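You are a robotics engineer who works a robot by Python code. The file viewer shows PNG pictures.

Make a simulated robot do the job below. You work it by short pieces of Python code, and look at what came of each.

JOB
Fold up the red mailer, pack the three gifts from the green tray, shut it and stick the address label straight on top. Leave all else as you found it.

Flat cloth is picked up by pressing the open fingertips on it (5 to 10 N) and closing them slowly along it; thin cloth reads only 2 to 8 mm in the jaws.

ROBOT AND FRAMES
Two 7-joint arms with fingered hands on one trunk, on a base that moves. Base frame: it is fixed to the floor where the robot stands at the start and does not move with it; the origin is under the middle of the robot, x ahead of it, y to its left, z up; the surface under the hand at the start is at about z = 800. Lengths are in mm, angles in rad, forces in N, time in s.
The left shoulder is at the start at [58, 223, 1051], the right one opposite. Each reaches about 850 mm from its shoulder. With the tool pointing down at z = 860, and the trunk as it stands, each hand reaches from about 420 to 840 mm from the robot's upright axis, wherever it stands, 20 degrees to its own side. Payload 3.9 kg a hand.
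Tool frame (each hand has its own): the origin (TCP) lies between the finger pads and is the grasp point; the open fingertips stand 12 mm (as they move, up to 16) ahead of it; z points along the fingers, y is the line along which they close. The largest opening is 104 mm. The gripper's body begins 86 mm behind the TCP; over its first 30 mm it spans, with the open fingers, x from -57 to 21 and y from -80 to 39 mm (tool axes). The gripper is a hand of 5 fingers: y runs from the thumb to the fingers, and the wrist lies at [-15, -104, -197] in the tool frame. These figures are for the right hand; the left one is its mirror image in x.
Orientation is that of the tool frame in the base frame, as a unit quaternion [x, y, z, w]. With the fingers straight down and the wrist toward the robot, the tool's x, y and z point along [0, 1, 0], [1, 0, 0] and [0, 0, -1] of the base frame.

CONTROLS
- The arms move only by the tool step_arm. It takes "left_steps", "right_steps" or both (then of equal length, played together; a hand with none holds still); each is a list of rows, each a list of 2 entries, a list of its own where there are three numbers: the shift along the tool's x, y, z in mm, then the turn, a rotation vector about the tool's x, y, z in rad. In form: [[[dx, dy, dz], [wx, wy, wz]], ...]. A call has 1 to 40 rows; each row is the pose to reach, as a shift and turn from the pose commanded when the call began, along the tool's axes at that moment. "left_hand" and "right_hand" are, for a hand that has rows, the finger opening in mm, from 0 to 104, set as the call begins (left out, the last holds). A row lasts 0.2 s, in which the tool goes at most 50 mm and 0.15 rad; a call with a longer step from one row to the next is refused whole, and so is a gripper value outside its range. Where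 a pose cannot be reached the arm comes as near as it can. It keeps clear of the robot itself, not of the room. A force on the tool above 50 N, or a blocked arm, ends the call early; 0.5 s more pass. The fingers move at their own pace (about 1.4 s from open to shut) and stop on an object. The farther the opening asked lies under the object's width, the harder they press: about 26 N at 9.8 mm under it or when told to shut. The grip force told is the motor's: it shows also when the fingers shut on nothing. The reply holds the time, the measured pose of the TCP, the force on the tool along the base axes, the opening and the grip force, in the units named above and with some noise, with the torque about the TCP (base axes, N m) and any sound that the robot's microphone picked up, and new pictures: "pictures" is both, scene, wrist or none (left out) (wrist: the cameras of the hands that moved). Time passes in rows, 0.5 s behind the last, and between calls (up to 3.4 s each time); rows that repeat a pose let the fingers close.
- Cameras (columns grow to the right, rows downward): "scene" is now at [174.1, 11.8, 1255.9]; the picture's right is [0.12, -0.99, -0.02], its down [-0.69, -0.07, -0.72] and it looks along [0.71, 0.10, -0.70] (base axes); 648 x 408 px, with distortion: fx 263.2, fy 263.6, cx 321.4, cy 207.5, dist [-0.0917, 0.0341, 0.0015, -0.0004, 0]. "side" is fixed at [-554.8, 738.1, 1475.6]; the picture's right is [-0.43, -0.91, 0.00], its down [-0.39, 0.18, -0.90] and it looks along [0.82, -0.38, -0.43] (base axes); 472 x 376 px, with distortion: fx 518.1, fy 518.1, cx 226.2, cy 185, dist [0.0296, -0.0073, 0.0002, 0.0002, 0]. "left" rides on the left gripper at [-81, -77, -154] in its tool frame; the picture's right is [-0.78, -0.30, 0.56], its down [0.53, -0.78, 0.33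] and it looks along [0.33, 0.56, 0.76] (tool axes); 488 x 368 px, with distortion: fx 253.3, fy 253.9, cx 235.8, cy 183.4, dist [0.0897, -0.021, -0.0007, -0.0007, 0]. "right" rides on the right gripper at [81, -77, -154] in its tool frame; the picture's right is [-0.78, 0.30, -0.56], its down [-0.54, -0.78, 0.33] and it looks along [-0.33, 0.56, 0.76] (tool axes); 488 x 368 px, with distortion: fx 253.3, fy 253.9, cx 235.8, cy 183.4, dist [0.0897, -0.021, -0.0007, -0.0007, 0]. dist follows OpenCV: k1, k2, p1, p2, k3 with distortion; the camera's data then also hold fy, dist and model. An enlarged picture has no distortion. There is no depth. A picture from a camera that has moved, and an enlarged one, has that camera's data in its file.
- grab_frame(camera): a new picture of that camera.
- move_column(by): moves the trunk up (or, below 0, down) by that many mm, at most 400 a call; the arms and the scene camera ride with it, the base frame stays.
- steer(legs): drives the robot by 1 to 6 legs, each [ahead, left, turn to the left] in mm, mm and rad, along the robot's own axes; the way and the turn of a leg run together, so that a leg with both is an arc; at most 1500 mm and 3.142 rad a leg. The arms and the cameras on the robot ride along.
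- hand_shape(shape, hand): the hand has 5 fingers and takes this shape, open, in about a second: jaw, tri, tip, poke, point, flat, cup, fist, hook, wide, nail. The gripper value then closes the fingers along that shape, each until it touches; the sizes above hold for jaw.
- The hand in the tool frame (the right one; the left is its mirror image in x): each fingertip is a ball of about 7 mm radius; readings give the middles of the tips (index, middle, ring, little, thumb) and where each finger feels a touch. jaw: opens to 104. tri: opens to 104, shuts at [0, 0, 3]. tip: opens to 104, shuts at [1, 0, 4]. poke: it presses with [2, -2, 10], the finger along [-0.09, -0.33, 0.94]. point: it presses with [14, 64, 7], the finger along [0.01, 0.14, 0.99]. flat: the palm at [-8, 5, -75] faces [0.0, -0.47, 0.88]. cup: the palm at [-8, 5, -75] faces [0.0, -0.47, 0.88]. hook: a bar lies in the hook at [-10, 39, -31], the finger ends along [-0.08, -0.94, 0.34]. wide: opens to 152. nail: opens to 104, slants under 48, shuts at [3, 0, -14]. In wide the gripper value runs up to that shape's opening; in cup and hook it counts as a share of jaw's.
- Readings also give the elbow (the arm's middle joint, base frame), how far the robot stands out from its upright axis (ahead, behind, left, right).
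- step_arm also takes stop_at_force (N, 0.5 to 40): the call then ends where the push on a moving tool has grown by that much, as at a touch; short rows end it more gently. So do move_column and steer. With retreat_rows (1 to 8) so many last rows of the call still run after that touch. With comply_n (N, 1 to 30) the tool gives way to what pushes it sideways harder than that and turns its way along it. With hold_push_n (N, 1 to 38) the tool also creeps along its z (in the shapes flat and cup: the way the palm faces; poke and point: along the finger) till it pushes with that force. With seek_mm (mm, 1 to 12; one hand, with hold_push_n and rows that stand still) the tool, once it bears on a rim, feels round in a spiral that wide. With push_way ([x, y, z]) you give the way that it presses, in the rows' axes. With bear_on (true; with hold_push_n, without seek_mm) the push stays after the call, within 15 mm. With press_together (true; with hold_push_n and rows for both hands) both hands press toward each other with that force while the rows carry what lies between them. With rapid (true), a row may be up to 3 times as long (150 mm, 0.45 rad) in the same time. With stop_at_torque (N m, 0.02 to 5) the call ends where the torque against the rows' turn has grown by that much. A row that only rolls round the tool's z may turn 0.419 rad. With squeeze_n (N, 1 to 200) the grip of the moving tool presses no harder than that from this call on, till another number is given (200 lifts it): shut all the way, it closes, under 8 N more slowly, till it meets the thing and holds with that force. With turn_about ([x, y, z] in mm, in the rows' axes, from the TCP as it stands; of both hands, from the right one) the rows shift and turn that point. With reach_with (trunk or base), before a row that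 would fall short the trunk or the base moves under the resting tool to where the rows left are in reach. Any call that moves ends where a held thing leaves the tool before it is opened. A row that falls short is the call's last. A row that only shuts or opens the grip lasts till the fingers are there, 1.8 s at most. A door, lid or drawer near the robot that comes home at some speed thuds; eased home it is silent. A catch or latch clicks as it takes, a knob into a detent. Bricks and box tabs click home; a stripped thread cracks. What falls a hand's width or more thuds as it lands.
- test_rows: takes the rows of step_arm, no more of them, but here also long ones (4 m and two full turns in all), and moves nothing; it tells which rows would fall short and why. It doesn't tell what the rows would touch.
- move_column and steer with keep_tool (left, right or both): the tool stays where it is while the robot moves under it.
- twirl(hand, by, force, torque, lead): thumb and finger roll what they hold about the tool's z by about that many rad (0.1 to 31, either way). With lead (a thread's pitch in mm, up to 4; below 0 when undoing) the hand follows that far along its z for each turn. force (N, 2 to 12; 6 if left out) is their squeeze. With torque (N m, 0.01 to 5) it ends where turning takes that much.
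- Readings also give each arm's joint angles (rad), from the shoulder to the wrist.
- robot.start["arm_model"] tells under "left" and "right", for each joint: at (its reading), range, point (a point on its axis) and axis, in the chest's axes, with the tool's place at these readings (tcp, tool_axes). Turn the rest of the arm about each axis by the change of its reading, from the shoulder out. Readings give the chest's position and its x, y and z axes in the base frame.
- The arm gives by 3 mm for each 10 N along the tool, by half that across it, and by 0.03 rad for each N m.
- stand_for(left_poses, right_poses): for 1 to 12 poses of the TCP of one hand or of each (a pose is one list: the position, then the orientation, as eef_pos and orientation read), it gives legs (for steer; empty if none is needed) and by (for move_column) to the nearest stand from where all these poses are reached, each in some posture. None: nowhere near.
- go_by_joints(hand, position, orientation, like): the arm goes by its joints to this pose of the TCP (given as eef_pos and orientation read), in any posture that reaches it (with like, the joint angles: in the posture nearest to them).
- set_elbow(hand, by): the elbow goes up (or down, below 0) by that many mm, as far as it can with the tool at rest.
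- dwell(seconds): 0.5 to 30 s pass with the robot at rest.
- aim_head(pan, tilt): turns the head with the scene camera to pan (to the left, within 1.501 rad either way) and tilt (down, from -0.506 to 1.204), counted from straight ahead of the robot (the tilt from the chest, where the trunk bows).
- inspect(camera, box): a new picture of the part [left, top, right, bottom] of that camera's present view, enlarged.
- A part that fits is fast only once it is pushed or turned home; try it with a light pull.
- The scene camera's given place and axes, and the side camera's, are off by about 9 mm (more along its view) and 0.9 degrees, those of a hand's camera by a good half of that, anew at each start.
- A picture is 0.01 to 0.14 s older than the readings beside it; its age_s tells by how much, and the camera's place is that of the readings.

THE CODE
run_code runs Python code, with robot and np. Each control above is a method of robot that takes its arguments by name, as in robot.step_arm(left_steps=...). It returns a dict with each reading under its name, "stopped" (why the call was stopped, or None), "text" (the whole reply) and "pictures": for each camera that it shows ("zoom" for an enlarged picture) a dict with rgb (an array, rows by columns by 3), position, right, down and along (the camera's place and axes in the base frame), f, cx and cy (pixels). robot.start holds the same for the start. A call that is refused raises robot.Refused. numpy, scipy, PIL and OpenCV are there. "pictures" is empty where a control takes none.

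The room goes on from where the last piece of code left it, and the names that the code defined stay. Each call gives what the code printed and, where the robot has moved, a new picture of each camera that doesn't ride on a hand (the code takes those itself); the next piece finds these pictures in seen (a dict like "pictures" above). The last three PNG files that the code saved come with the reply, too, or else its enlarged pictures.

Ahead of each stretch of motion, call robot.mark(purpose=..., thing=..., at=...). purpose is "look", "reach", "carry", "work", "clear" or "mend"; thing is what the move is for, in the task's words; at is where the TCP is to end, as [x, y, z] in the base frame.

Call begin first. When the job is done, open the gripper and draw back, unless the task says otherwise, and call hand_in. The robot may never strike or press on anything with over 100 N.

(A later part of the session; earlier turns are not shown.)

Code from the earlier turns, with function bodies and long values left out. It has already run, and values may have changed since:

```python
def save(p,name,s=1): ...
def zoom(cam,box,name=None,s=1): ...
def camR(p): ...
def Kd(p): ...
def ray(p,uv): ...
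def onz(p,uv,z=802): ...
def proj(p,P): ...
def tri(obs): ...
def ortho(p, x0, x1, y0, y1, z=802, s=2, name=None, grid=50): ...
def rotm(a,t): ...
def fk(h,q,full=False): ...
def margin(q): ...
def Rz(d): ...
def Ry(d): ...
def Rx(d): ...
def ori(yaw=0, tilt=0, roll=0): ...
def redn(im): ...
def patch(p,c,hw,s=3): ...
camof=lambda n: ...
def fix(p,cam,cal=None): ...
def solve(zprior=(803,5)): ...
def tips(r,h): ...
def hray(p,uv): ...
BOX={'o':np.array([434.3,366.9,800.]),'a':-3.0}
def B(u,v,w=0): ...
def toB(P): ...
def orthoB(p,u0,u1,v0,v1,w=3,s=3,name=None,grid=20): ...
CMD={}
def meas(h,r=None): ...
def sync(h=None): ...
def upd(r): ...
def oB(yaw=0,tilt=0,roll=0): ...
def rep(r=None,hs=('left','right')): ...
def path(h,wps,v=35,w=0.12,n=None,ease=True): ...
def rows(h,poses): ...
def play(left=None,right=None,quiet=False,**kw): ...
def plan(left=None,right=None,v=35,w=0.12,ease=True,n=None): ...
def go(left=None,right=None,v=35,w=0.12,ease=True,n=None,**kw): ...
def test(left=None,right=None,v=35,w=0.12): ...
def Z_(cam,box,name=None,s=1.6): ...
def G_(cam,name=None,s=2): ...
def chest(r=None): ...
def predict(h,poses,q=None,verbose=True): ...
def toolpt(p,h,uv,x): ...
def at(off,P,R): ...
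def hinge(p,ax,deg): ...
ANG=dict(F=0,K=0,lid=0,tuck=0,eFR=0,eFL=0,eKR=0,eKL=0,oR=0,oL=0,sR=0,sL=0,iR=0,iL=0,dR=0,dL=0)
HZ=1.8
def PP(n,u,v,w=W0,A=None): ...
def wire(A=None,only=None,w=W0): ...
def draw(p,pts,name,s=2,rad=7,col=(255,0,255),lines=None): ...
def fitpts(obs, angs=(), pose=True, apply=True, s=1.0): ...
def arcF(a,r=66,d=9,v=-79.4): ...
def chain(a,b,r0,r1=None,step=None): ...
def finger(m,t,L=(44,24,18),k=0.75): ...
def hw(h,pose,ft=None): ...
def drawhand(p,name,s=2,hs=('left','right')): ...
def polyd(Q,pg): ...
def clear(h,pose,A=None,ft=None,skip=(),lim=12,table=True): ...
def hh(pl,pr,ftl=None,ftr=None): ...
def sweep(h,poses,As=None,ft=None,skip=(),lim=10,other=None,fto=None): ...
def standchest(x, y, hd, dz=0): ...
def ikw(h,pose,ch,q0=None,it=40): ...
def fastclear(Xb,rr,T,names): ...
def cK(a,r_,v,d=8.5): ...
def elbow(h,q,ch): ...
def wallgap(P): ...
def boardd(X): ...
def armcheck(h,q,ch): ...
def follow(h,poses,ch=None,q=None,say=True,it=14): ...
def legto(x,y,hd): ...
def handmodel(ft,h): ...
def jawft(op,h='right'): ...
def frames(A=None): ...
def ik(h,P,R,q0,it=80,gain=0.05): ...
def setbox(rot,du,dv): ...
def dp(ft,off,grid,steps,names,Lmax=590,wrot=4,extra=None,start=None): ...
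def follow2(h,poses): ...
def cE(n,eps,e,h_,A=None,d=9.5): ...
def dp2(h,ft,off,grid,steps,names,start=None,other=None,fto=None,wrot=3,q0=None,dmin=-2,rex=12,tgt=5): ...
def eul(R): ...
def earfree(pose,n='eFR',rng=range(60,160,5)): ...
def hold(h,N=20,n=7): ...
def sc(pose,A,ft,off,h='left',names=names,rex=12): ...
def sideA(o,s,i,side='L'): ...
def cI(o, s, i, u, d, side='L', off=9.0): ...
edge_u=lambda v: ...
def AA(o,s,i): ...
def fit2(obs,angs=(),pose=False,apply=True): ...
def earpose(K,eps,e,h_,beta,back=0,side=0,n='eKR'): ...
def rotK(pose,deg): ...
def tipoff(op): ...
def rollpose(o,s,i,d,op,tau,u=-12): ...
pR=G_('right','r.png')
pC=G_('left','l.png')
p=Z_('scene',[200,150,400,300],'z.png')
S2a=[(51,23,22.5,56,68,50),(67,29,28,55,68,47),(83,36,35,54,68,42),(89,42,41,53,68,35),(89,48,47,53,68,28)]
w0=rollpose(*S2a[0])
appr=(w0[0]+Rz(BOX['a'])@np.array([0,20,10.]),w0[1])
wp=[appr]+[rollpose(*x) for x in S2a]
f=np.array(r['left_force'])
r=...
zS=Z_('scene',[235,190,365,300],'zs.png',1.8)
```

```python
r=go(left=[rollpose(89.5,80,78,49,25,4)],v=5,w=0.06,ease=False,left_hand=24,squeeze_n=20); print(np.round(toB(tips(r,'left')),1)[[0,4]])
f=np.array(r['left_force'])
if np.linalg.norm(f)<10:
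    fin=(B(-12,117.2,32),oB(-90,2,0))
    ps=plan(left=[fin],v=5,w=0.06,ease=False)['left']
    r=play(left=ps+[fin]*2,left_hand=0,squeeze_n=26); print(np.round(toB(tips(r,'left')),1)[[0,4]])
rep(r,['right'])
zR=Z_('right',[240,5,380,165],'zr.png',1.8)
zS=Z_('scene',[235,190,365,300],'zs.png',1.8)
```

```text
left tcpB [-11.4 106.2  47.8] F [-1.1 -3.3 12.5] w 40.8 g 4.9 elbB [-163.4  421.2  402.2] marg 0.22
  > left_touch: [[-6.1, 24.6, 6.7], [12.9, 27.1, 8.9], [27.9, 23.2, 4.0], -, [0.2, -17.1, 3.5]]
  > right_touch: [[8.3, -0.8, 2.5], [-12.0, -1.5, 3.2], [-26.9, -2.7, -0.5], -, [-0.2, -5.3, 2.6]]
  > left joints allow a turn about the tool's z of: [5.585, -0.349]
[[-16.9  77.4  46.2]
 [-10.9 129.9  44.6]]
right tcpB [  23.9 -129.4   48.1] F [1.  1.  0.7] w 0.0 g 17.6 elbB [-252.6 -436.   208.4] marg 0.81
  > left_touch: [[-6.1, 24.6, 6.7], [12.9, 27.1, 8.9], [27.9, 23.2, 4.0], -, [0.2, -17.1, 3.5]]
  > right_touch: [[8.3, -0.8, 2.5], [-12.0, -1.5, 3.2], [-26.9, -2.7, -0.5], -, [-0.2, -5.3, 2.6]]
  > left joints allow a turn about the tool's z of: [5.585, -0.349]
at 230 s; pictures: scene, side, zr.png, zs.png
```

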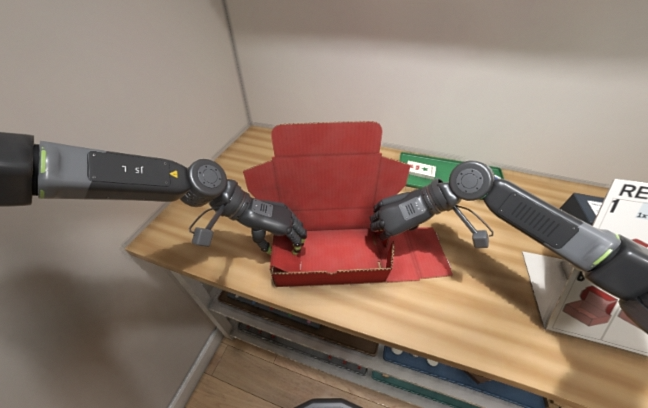

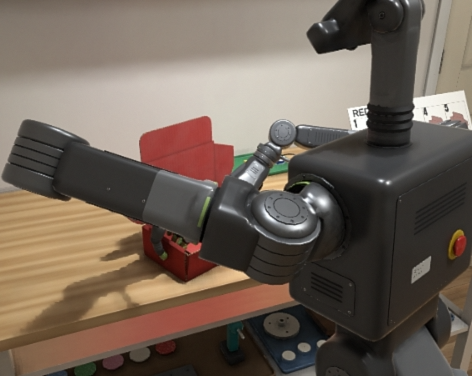

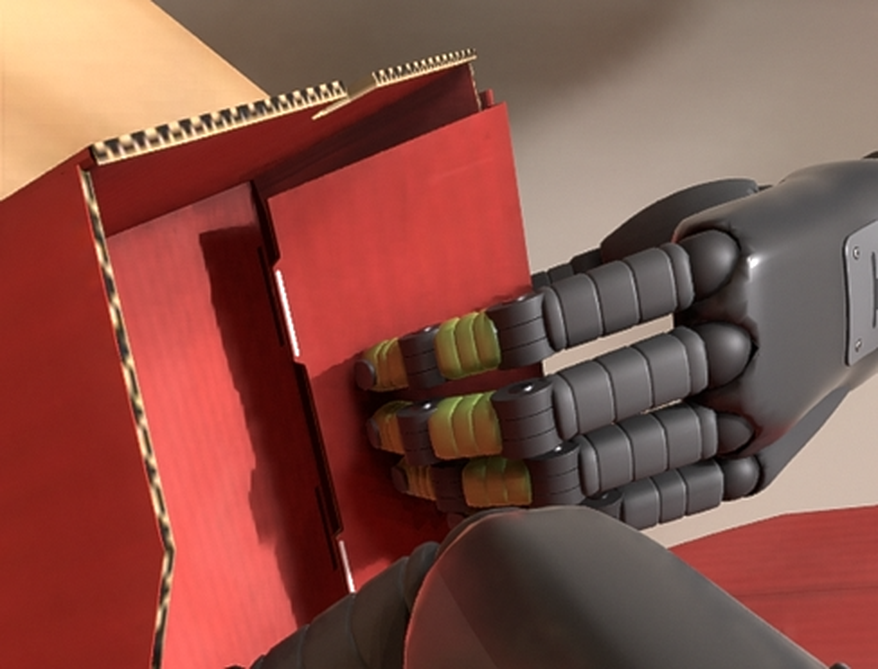

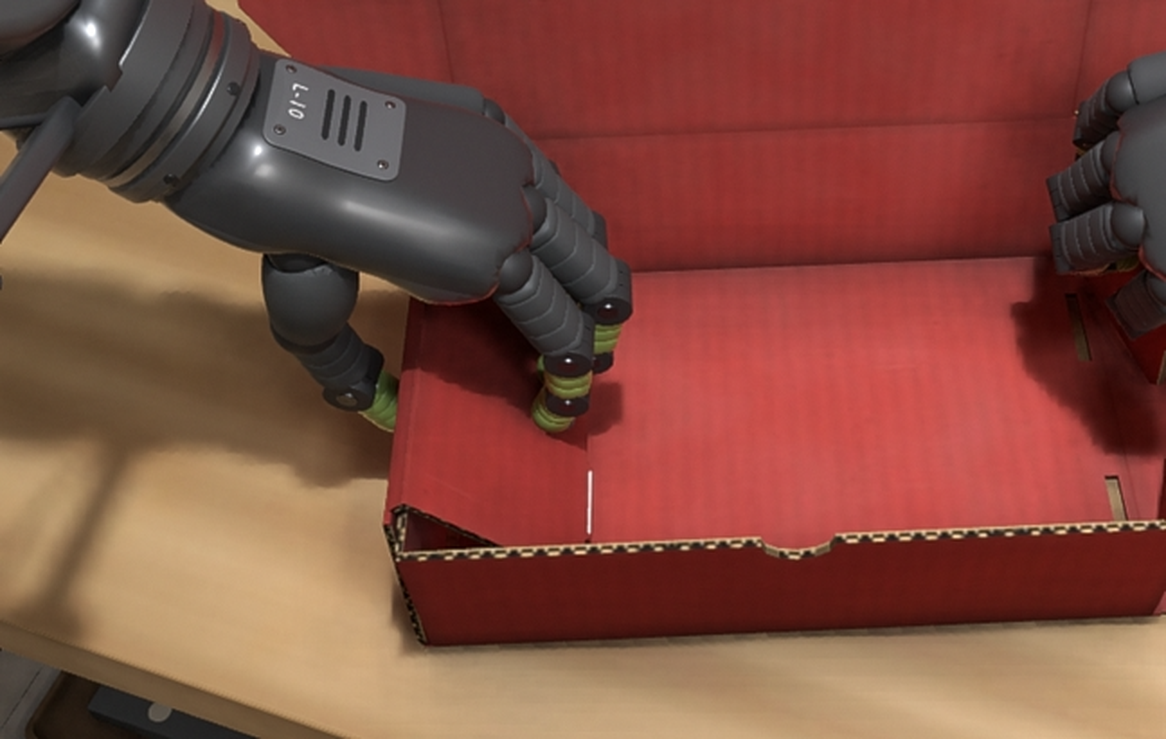

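```python
mid_=(B(-12,111,42),oB(-90,4,0))
ps=plan(left=[mid_],n=3,ease=False)['left']
r=play(left=ps+[mid_]*2,left_hand=0,squeeze_n=26); print(np.round(toB(tips(r,'left')),1)[[0,4]])
rep(r,['right'])
zR=Z_('right',[240,5,380,165],'zr.png',1.8)
zS=Z_('scene',[235,190,365,300],'zs.png',1.8)
```

```text
left tcpB [-10.7 108.5  46.3] F [ 0.1 -4.6  8.5] w 40.9 g 5.0 elbB [-162.5  426.4  396.1] marg 0.25
  > left_touch: [[-6.2, 25.5, 7.2], [13.4, 27.1, 9.6], [26.5, 22.9, 2.6], -, -]
  > right_touch: [[9.0, -0.5, 3.8], [-13.1, -1.8, 2.5], [-27.4, -2.5, -0.1], -, [-0.3, -5.2, 2.9]]
  > left joints allow a turn about the tool's z of: [5.585, -0.349]
[[-16.   79.   44.6]
 [-10.2 131.5  42.4]]
right tcpB [  24.2 -129.5   48.3] F [0.3 1.9 0.8] w 0.0 g 18.1 elbB [-252.6 -436.   208.4] marg 0.81
  > left_touch: [[-6.2, 25.5, 7.2], [13.4, 27.1, 9.6], [26.5, 22.9, 2.6], -, -]
  > right_touch: [[9.0, -0.5, 3.8], [-13.1, -1.8, 2.5], [-27.4, -2.5, -0.1], -, [-0.3, -5.2, 2.9]]
  > left joints allow a turn about the tool's z of: [5.585, -0.349]
at 231 s; pictures: scene, side, zr.png, zs.png
```

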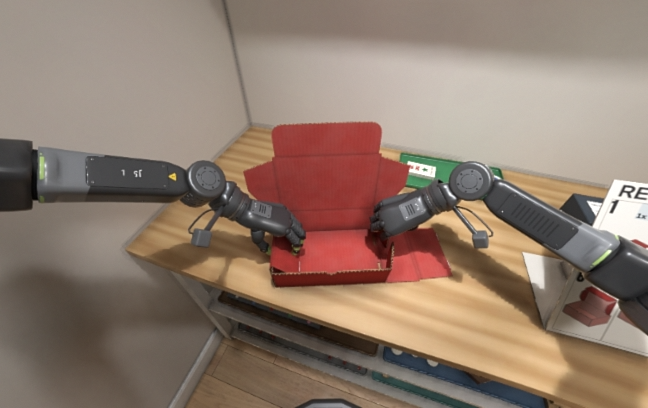

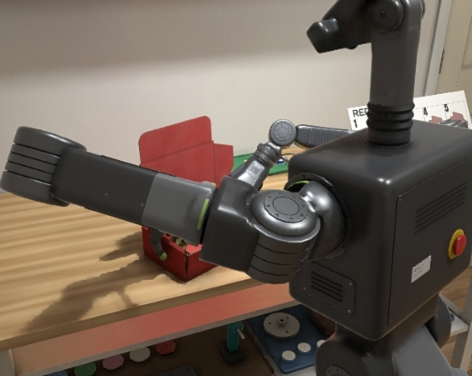

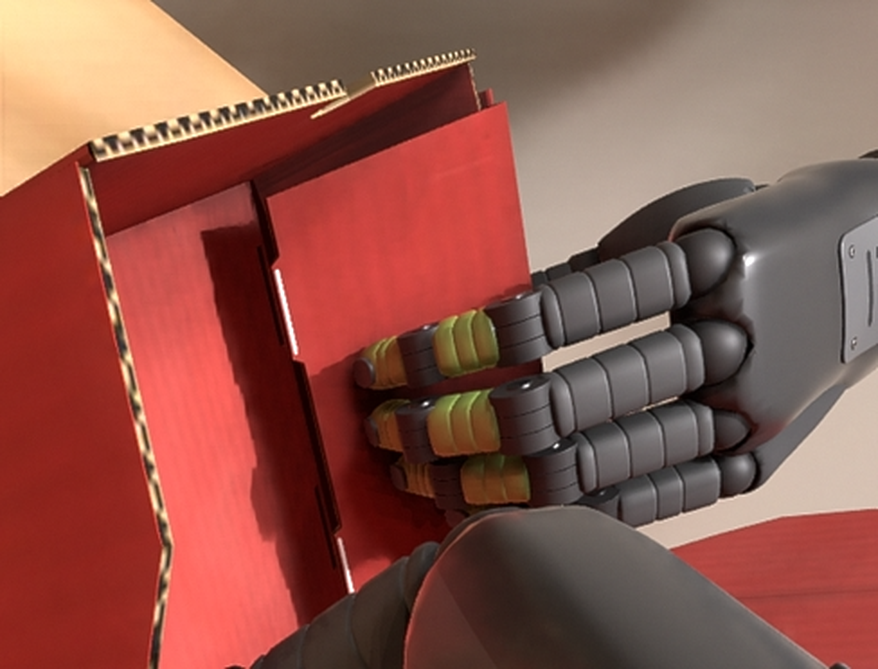

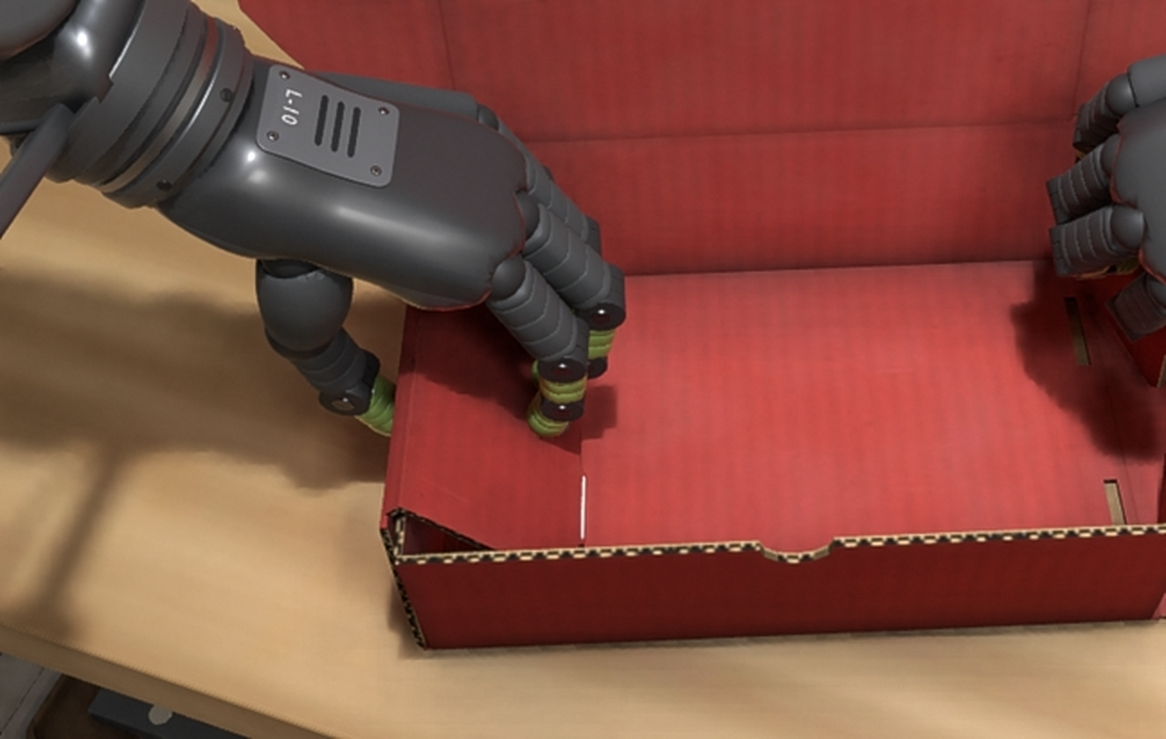

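```python
z1=Z_('scene',[262,255,302,290],'z1.png',1.8)
z2=Z_('right',[285,5,345,65],'z2.png',1.8)
z3=G_('left','l.png')
```

```text
at 231 s; pictures: z1.png, z2.png, l.png
```

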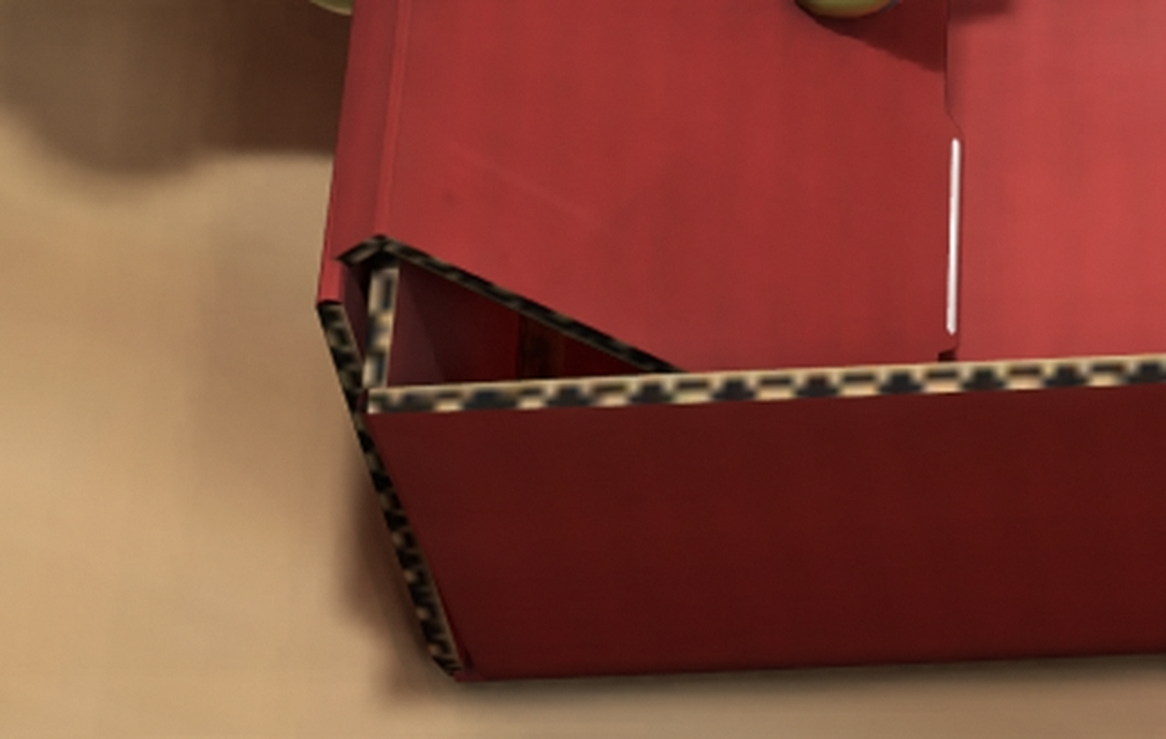

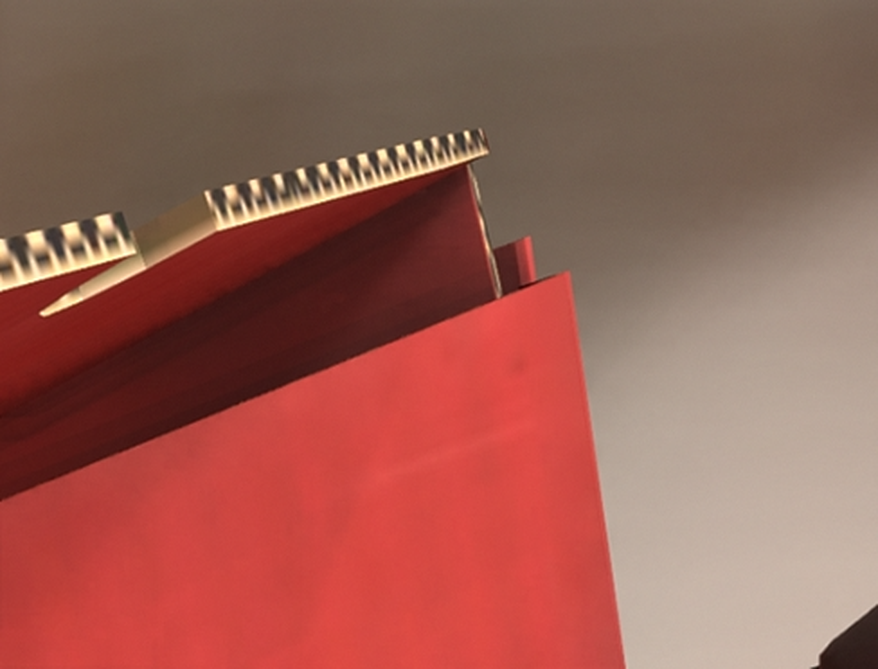

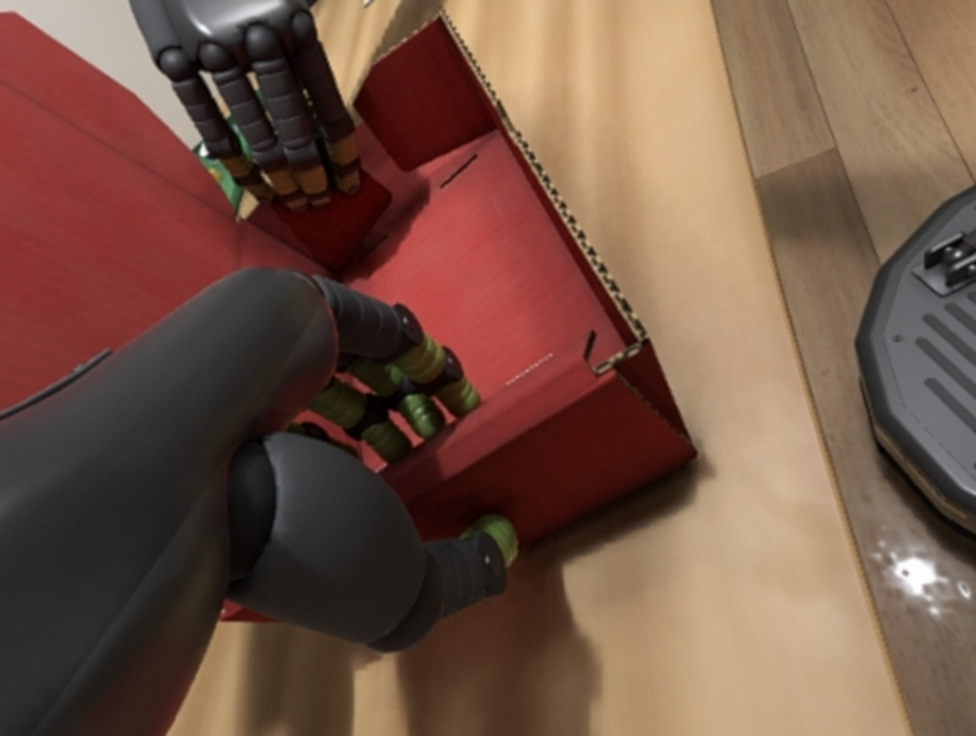

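```python
r=play(left=[CMD['left']],left_hand=46,quiet=True); print(r['left_gripper_width'],r['left_grip_force'],np.round(np.array(r['left_force'])@Rz(BOX['a']),1))
fin=(B(-12,114,37),oB(-90,4,0))
r=play(left=[fin]*4,left_hand=0,squeeze_n=26); print(np.round(toB(tips(r,'left')),1)[[0,4]])
rep(r,['right'])
zR=Z_('right',[240,5,380,165],'zr.png',1.8)
z1=Z_('scene',[262,255,302,290],'z1.png',1.8)
```

```text
45.1 0.2 [-0.2 -0.3  2.3]
left tcpB [-12.2 113.3  39.2] F [ 0.4 -1.5  5.5] w 37.0 g 3.6 elbB [-163.9  428.8  389.7] marg 0.25
  > left_touch: [[-6.2, 27.8, 6.7], [10.4, 29.2, 6.4], [28.1, 25.9, 3.0], [41.7, 18.5, -9.8], [-0.3, -9.8, 3.7]]
  > right_touch: [[8.3, 0.0, 3.5], [-12.7, -1.5, 2.5], [-27.1, -3.2, -1.6], -, [-0.1, -3.6, 1.8]]
  > left joints allow a turn about the tool's z of: [5.585, -0.349]
[[-18.2  79.6  37.9]
 [-11.8 129.6  35. ]]
right tcpB [  24.2 -129.2   48.3] F [-0.1  0.   1.1] w 0.0 g 18.2 elbB [-253.  -440.2  214.1] marg 0.81
  > left_touch: [[-6.2, 27.8, 6.7], [10.4, 29.2, 6.4], [28.1, 25.9, 3.0], [41.7, 18.5, -9.8], [-0.3, -9.8, 3.7]]
  > right_touch: [[8.3, 0.0, 3.5], [-12.7, -1.5, 2.5], [-27.1, -3.2, -1.6], -, [-0.1, -3.6, 1.8]]
  > left joints allow a turn about the tool's z of: [5.585, -0.349]
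at 236 s; pictures: scene, side, zr.png, z1.png
```

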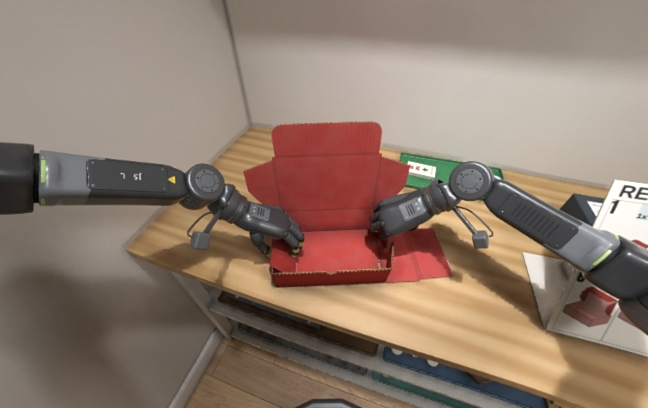

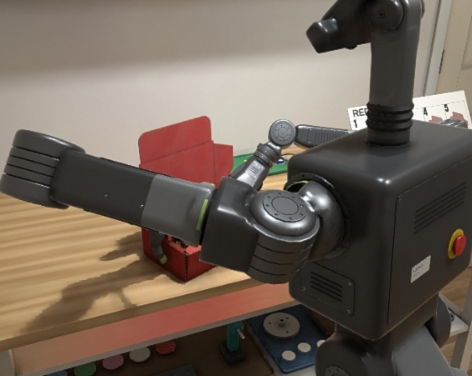

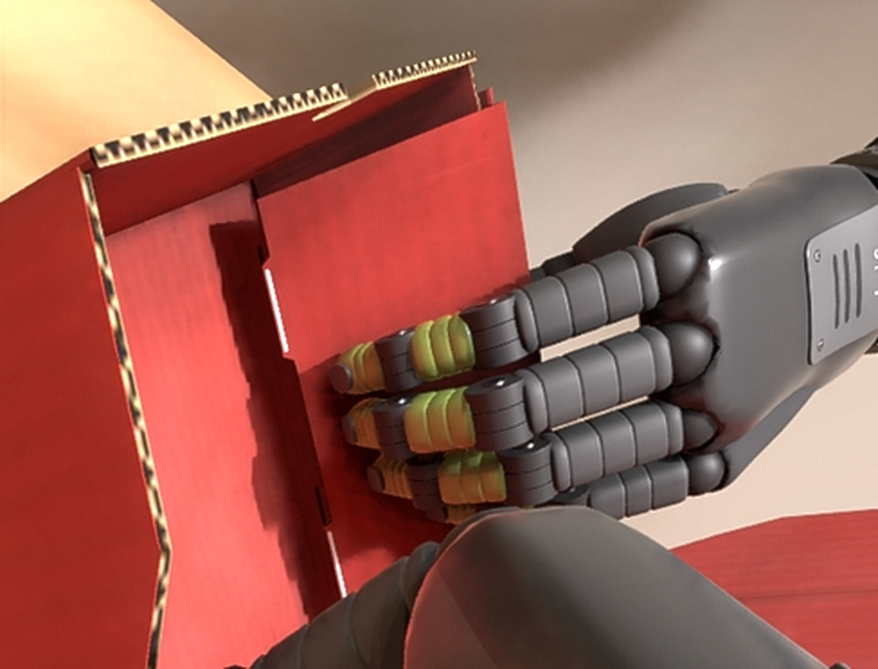

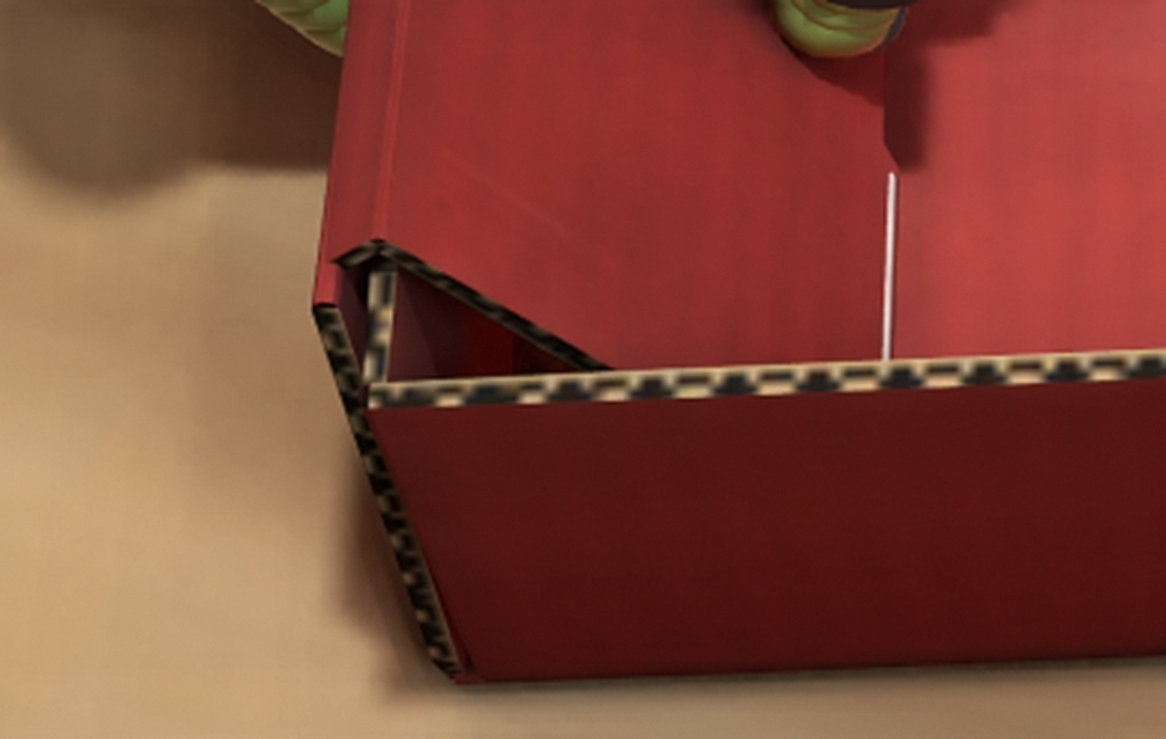

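```python
fin=(B(-12,116,30),oB(-90,4,0))
r=go(left=[fin],n=3,ease=False); print(np.round(toB(tips(r,'left')),1)[[0,1,2,4]])
zR=Z_('right',[240,5,380,165],'zr.png',1.8)
z1=Z_('scene',[262,250,312,290],'z1.png',1.8)
```

```text
left tcpB [-11.7 117.4  35.7] F [-1.   1.2 12.1] w 33.6 g 26.0 elbB [-162.4  432.3  387.7] marg 0.25
  > left_touch: [[-5.5, 26.2, 5.3], [11.0, 25.8, 5.0], [28.0, 23.6, 2.7], -, [-0.9, -7.2, 2.5]]
  > right_touch: [[8.1, -0.3, 3.1], [-11.7, -1.7, 2.9], [-27.1, -3.7, -1.0], -, [-0.2, -3.7, 2.2]]
  > left joints allow a turn about the tool's z of: [5.585, -0.349]
[[-16.6  87.1  33.6]
 [ -0.6  87.   35.7]
 [ 15.9  87.8  38.6]
 [-12.4 128.2  33.7]]
at 237 s; pictures: scene, side, zr.png, z1.png
```

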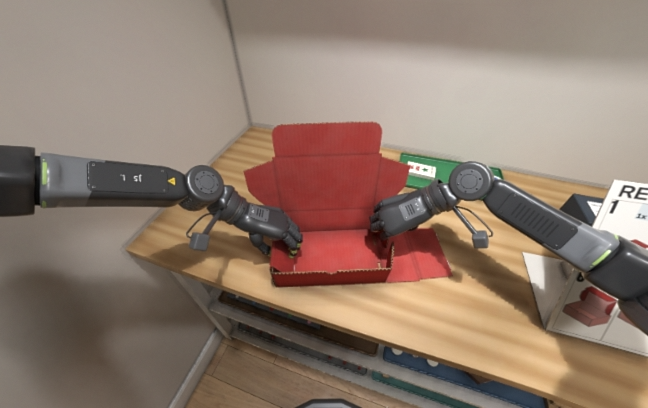

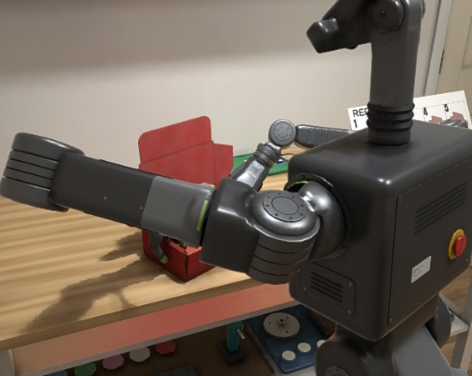

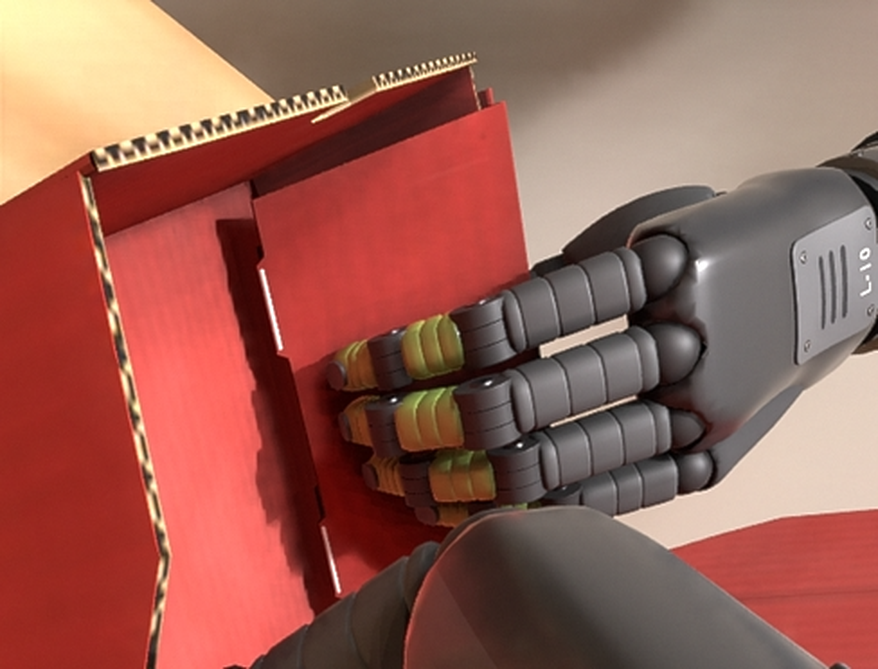

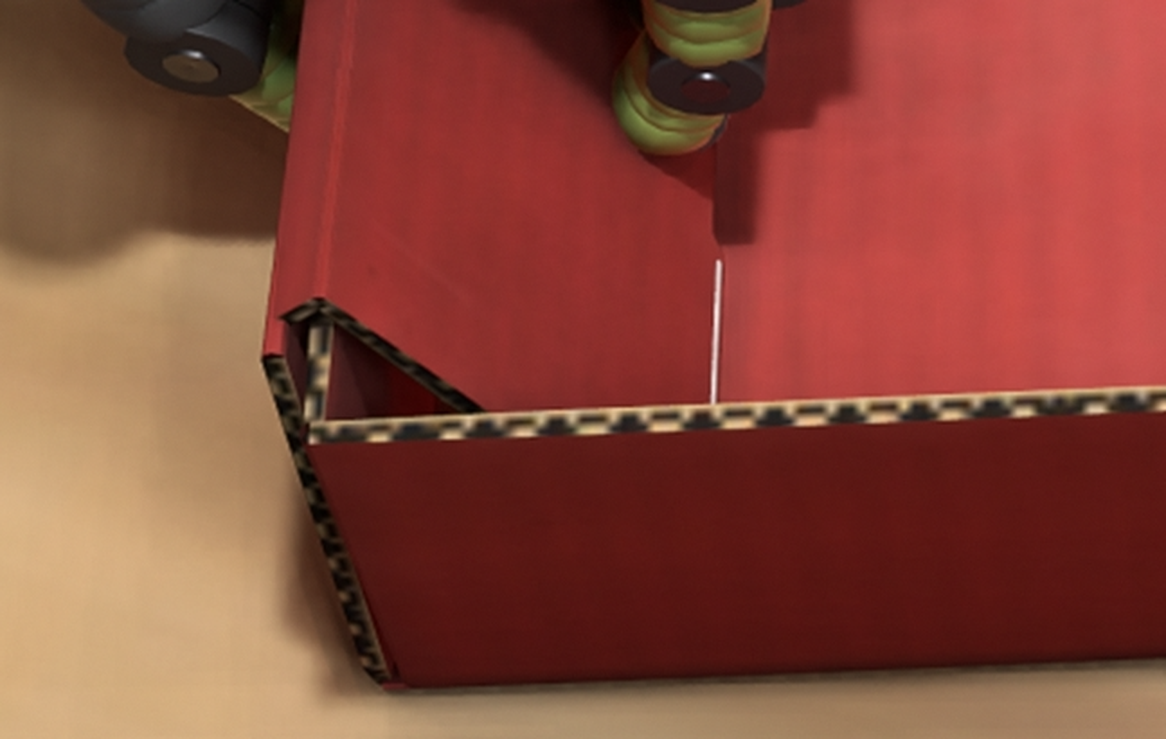

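```python
pR=G_('right','r.png'); p=Z_('scene',[240,170,460,305],'z.png'); pC=G_('left','l.png')
```

```text
at 237 s; pictures: r.png, z.png, l.png
```

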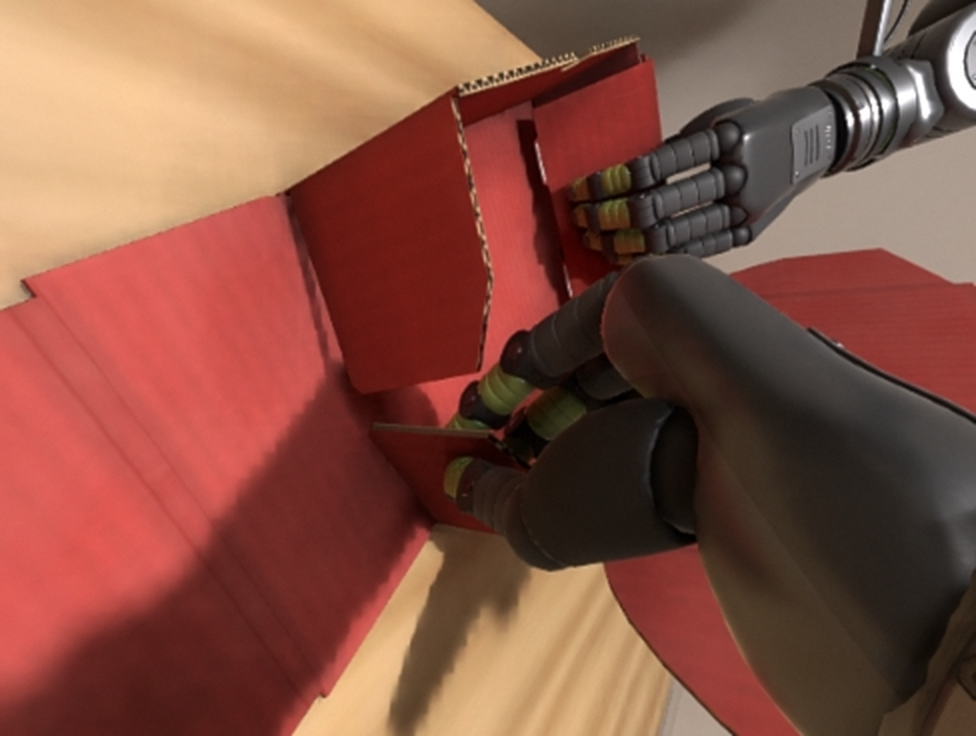

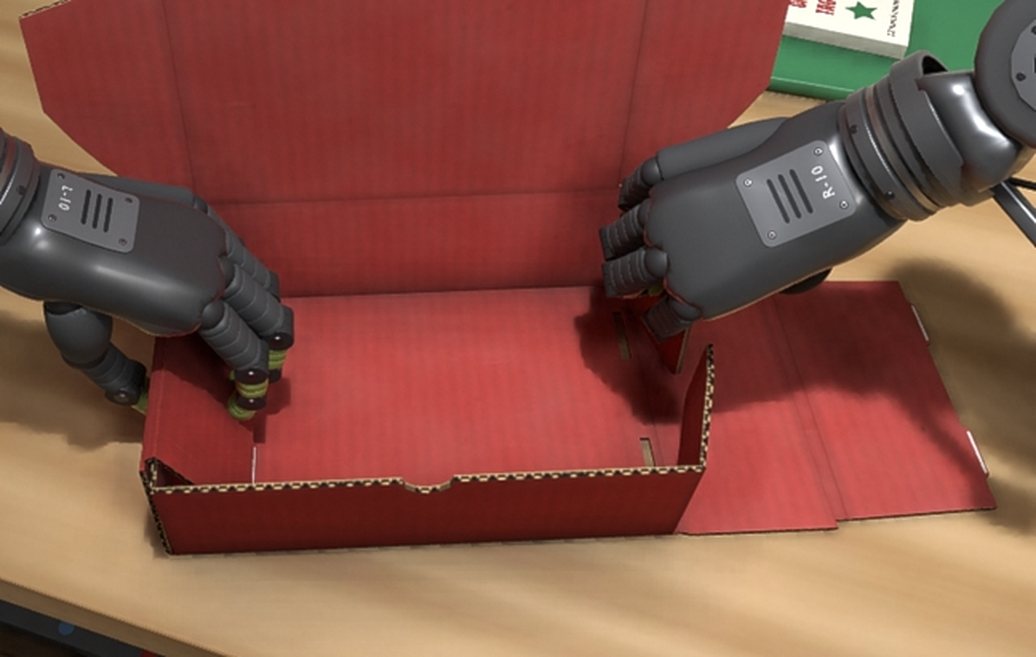

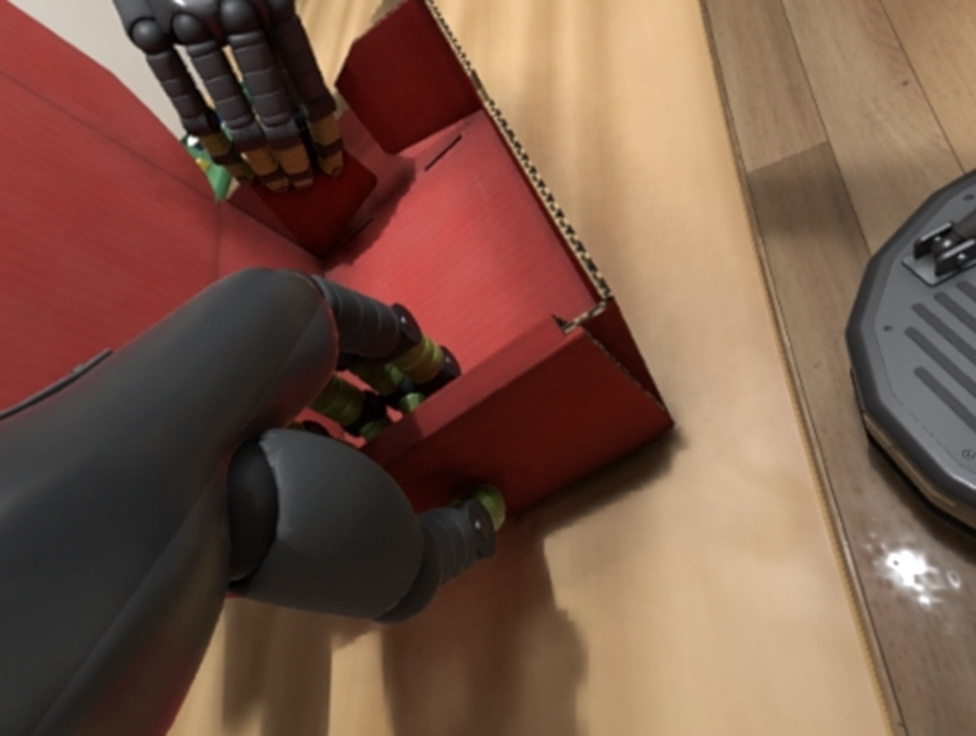

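```python
ANG.update(sideA(90,50,104)); ANG['F']=83; ANG['eFL']=92; ANG['eKL']=90
fit2([(p,(153,490),1.6,'F',(-151.5,118,1.8)),(p,(703,468),1.6,'F',(-151.5,-118,1.8)),(p,(171,554),1.6,'oL',(-78,121,0.3)),(p,(141,472),1.6,'oL',(-78,196.5,0.3)),(p,(996,507),1.6,'iR',(-71,-276)),(p,(897,281),1.6,'iR',(71,-276)),(p,(837,527),1.6,'oR',(-78,-196.5)),
 (p,(20,18),1.6,'dL',(272,176,3.3)),(p,(711,346),1.6,'eFR',(-134,-190,1.8)),(p,(682,372),1.6,'eKR',(81,-189,1.8)),
 (pC,(674,424),2,'oL',(-78,121,0.3)),(pC,(578,325),2,'oL',(-78,196.5,0.3)),(pR,(21,282),2,'oR',(-78,-196.5,3.3)),(pR,(325,697),2,'oR',(78,-196.5,3.3)),(pR,(457,92),2,'F',(-151.5,-118,1.8)),(pR,(480,370),2,'eFR',(-134,-190,1.8))],('F','oL','K','eFR','eKR'),pose=True)
def earposeF(F,eps,e,h_,beta,side=0):
    n='eFR'; T=frames({'F':F,n:eps})[n]; M=Rz(BOX['a'])@T[:3,:3]
    hd=M@[-1,0,0]; ed=M@[0,-1,0]; y=M@[0,0,1]
    b=np.radians(beta); z=-hd*np.cos(b)-ed*np.sin(b); x=np.cross(y,z)
    return (PP(n,-(76.5+h_),-(118+e),HZ,{'F':F,n:eps})+y*side,np.array([x,y,z]).T)
sync('right'); print(toB(CMD['right'][0]),eul(CMD['right'][1]))
gF_=earposeF(ANG['F'],ANG['eFR'],42,43,-18); print(toB(gF_[0]),eul(gF_[1]))
wpR=[(B(-6,-136,52),oB(92,0,-16)),gF_]
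ps=plan(right=wpR,v=10,w=0.09)['right']; print(len(ps))
for x in ps: print(toB(x[0]).round(),{k:round(v) for k,v in clear('right',x,{'K':84},jawft(50),lim=9).items()})
follow2('right',ps); print({k:round(v) for k,v in clear('right',gF_,{'K':84},jawft(3),lim=12).items()})
```

```text
box [437.2 325.8 800. ] 18.02 {'F': 82.3, 'oL': 90.1, 'K': 87.0, 'eFR': 74.1, 'eKR': 72.4} res [0.7 1.1 1.9 0.7 1.2 1.3 0.9 1.  1.7 0.  0.6 1.2 1.3 1.1 1.8 1.9]
[  25.  -127.4   48.8] [110.   0. -27.]
[ -42.3 -129.5   49.8] [ 73.   2. -25.]
10
[  20. -130.   50.] {}
[  15. -132.   51.] {}
[   9. -134.   51.] {}
[   2. -136.   52.] {}
[  -6. -136.   52.] {}
[ -14. -135.   52.] {}
[ -21. -134.   52.] {}
[ -29. -133.   51.] {}
[ -36. -131.   51.] {}
[ -42. -130.   50.] {}
0.80/61 0.77/63 0.74/66 0.71/69 0.68/72 0.58/81 0.50/88 0.43/93 0.36/95 0.31/97 [-302.6 -473.3  218. ]
{'lit/eFR': 11, 'ring/eFR': 4, 'idx/eFR': 3, 'litT/eFR': 8, 'ringT/eFR': 1, 'mid/eFR': 2, 'th/eFR': 3, 'idxT/eFR': 0, 'midT/eFR': 0, 'thT/eFR': 0}
at 237 s; pictures: none, as the robot has not moved
```

```python
robot.mark(purpose='reach',thing='front-right ear of the red mailer (to set the front wall upright)',at=gF_[0].tolist())
r=play(left=[(B(-12,116,33),oB(-90,4,0))],squeeze_n=4)
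r=go(right=wpR,v=10,w=0.09,right_hand=46)
r=play(right=[CMD['right']]*3,right_hand=0,squeeze_n=18); rep(r,['left'])
z1=Z_('scene',[262,250,312,290],'z1.png',1.8)
p=Z_('scene',[240,150,460,305],'z.png'); draw(p,[],'z.png',1.6,lines=wire({'K':84}))
```

```text
left tcpB [-12.7 116.3  37.3] F [-1.  -1.2  8. ] w 35.0 g 6.7 elbB [-167.5  430.2  390.7] marg 0.25
  > left_touch: [[-6.1, 26.1, 6.1], [11.3, 26.4, 6.0], [28.4, 23.9, 1.7], -, [-0.1, -6.8, 2.5]]
  > right_touch: [[7.9, -1.4, 3.5], [-11.7, -2.4, 3.3], [-27.1, -2.9, -1.1], -, [0.8, -3.9, 2.4]]
  > left joints allow a turn about the tool's z of: [5.585, -0.349]
right tcpB [ -42.3 -131.9   49.4] F [-1.   0.3  0.7] w 47.2 g 0.1 elbB [-303.2 -474.8  214.9] marg 0.30
  > left_touch: [[-6.5, 25.5, 5.5], [10.1, 25.8, 6.4], [27.7, 24.4, 1.2], -, [0.6, -7.1, 3.0]]
  > right joints allow a turn about the tool's z of: [2.618, -4.014]
right tcpB [ -41.8 -128.8   50.6] F [-0.3 -0.7  0.1] w 0.0 g 17.8 elbB [-302.4 -470.3  216.5] marg 0.30
  > left_touch: [[-6.0, 25.3, 5.2], [10.9, 26.0, 5.4], [27.7, 25.0, 2.5], -, [0.4, -8.9, 3.7]]
  > right_touch: [[7.0, 0.2, 5.3], [-11.7, -1.5, 1.8], [-24.0, -3.1, -1.6], -, [0.4, -2.6, 3.1]]
  > right joints allow a turn about the tool's z of: [2.618, -4.014]
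left tcpB [-12.5 116.8  35.5] F [-0.6 -0.9  4.9] w 35.5 g 4.0 elbB [-164.4  429.5  388.1] marg 0.25
  > left_touch: [[-6.0, 25.3, 5.2], [10.9, 26.0, 5.4], [27.7, 25.0, 2.5], -, [0.4, -8.9, 3.7]]
  > right_touch: [[7.0, 0.2, 5.3], [-11.7, -1.5, 1.8], [-24.0, -3.1, -1.6], -, [0.4, -2.6, 3.1]]
  > right joints allow a turn about the tool's z of: [2.618, -4.014]
at 244 s; pictures: scene, side, z1.png, z.png
```

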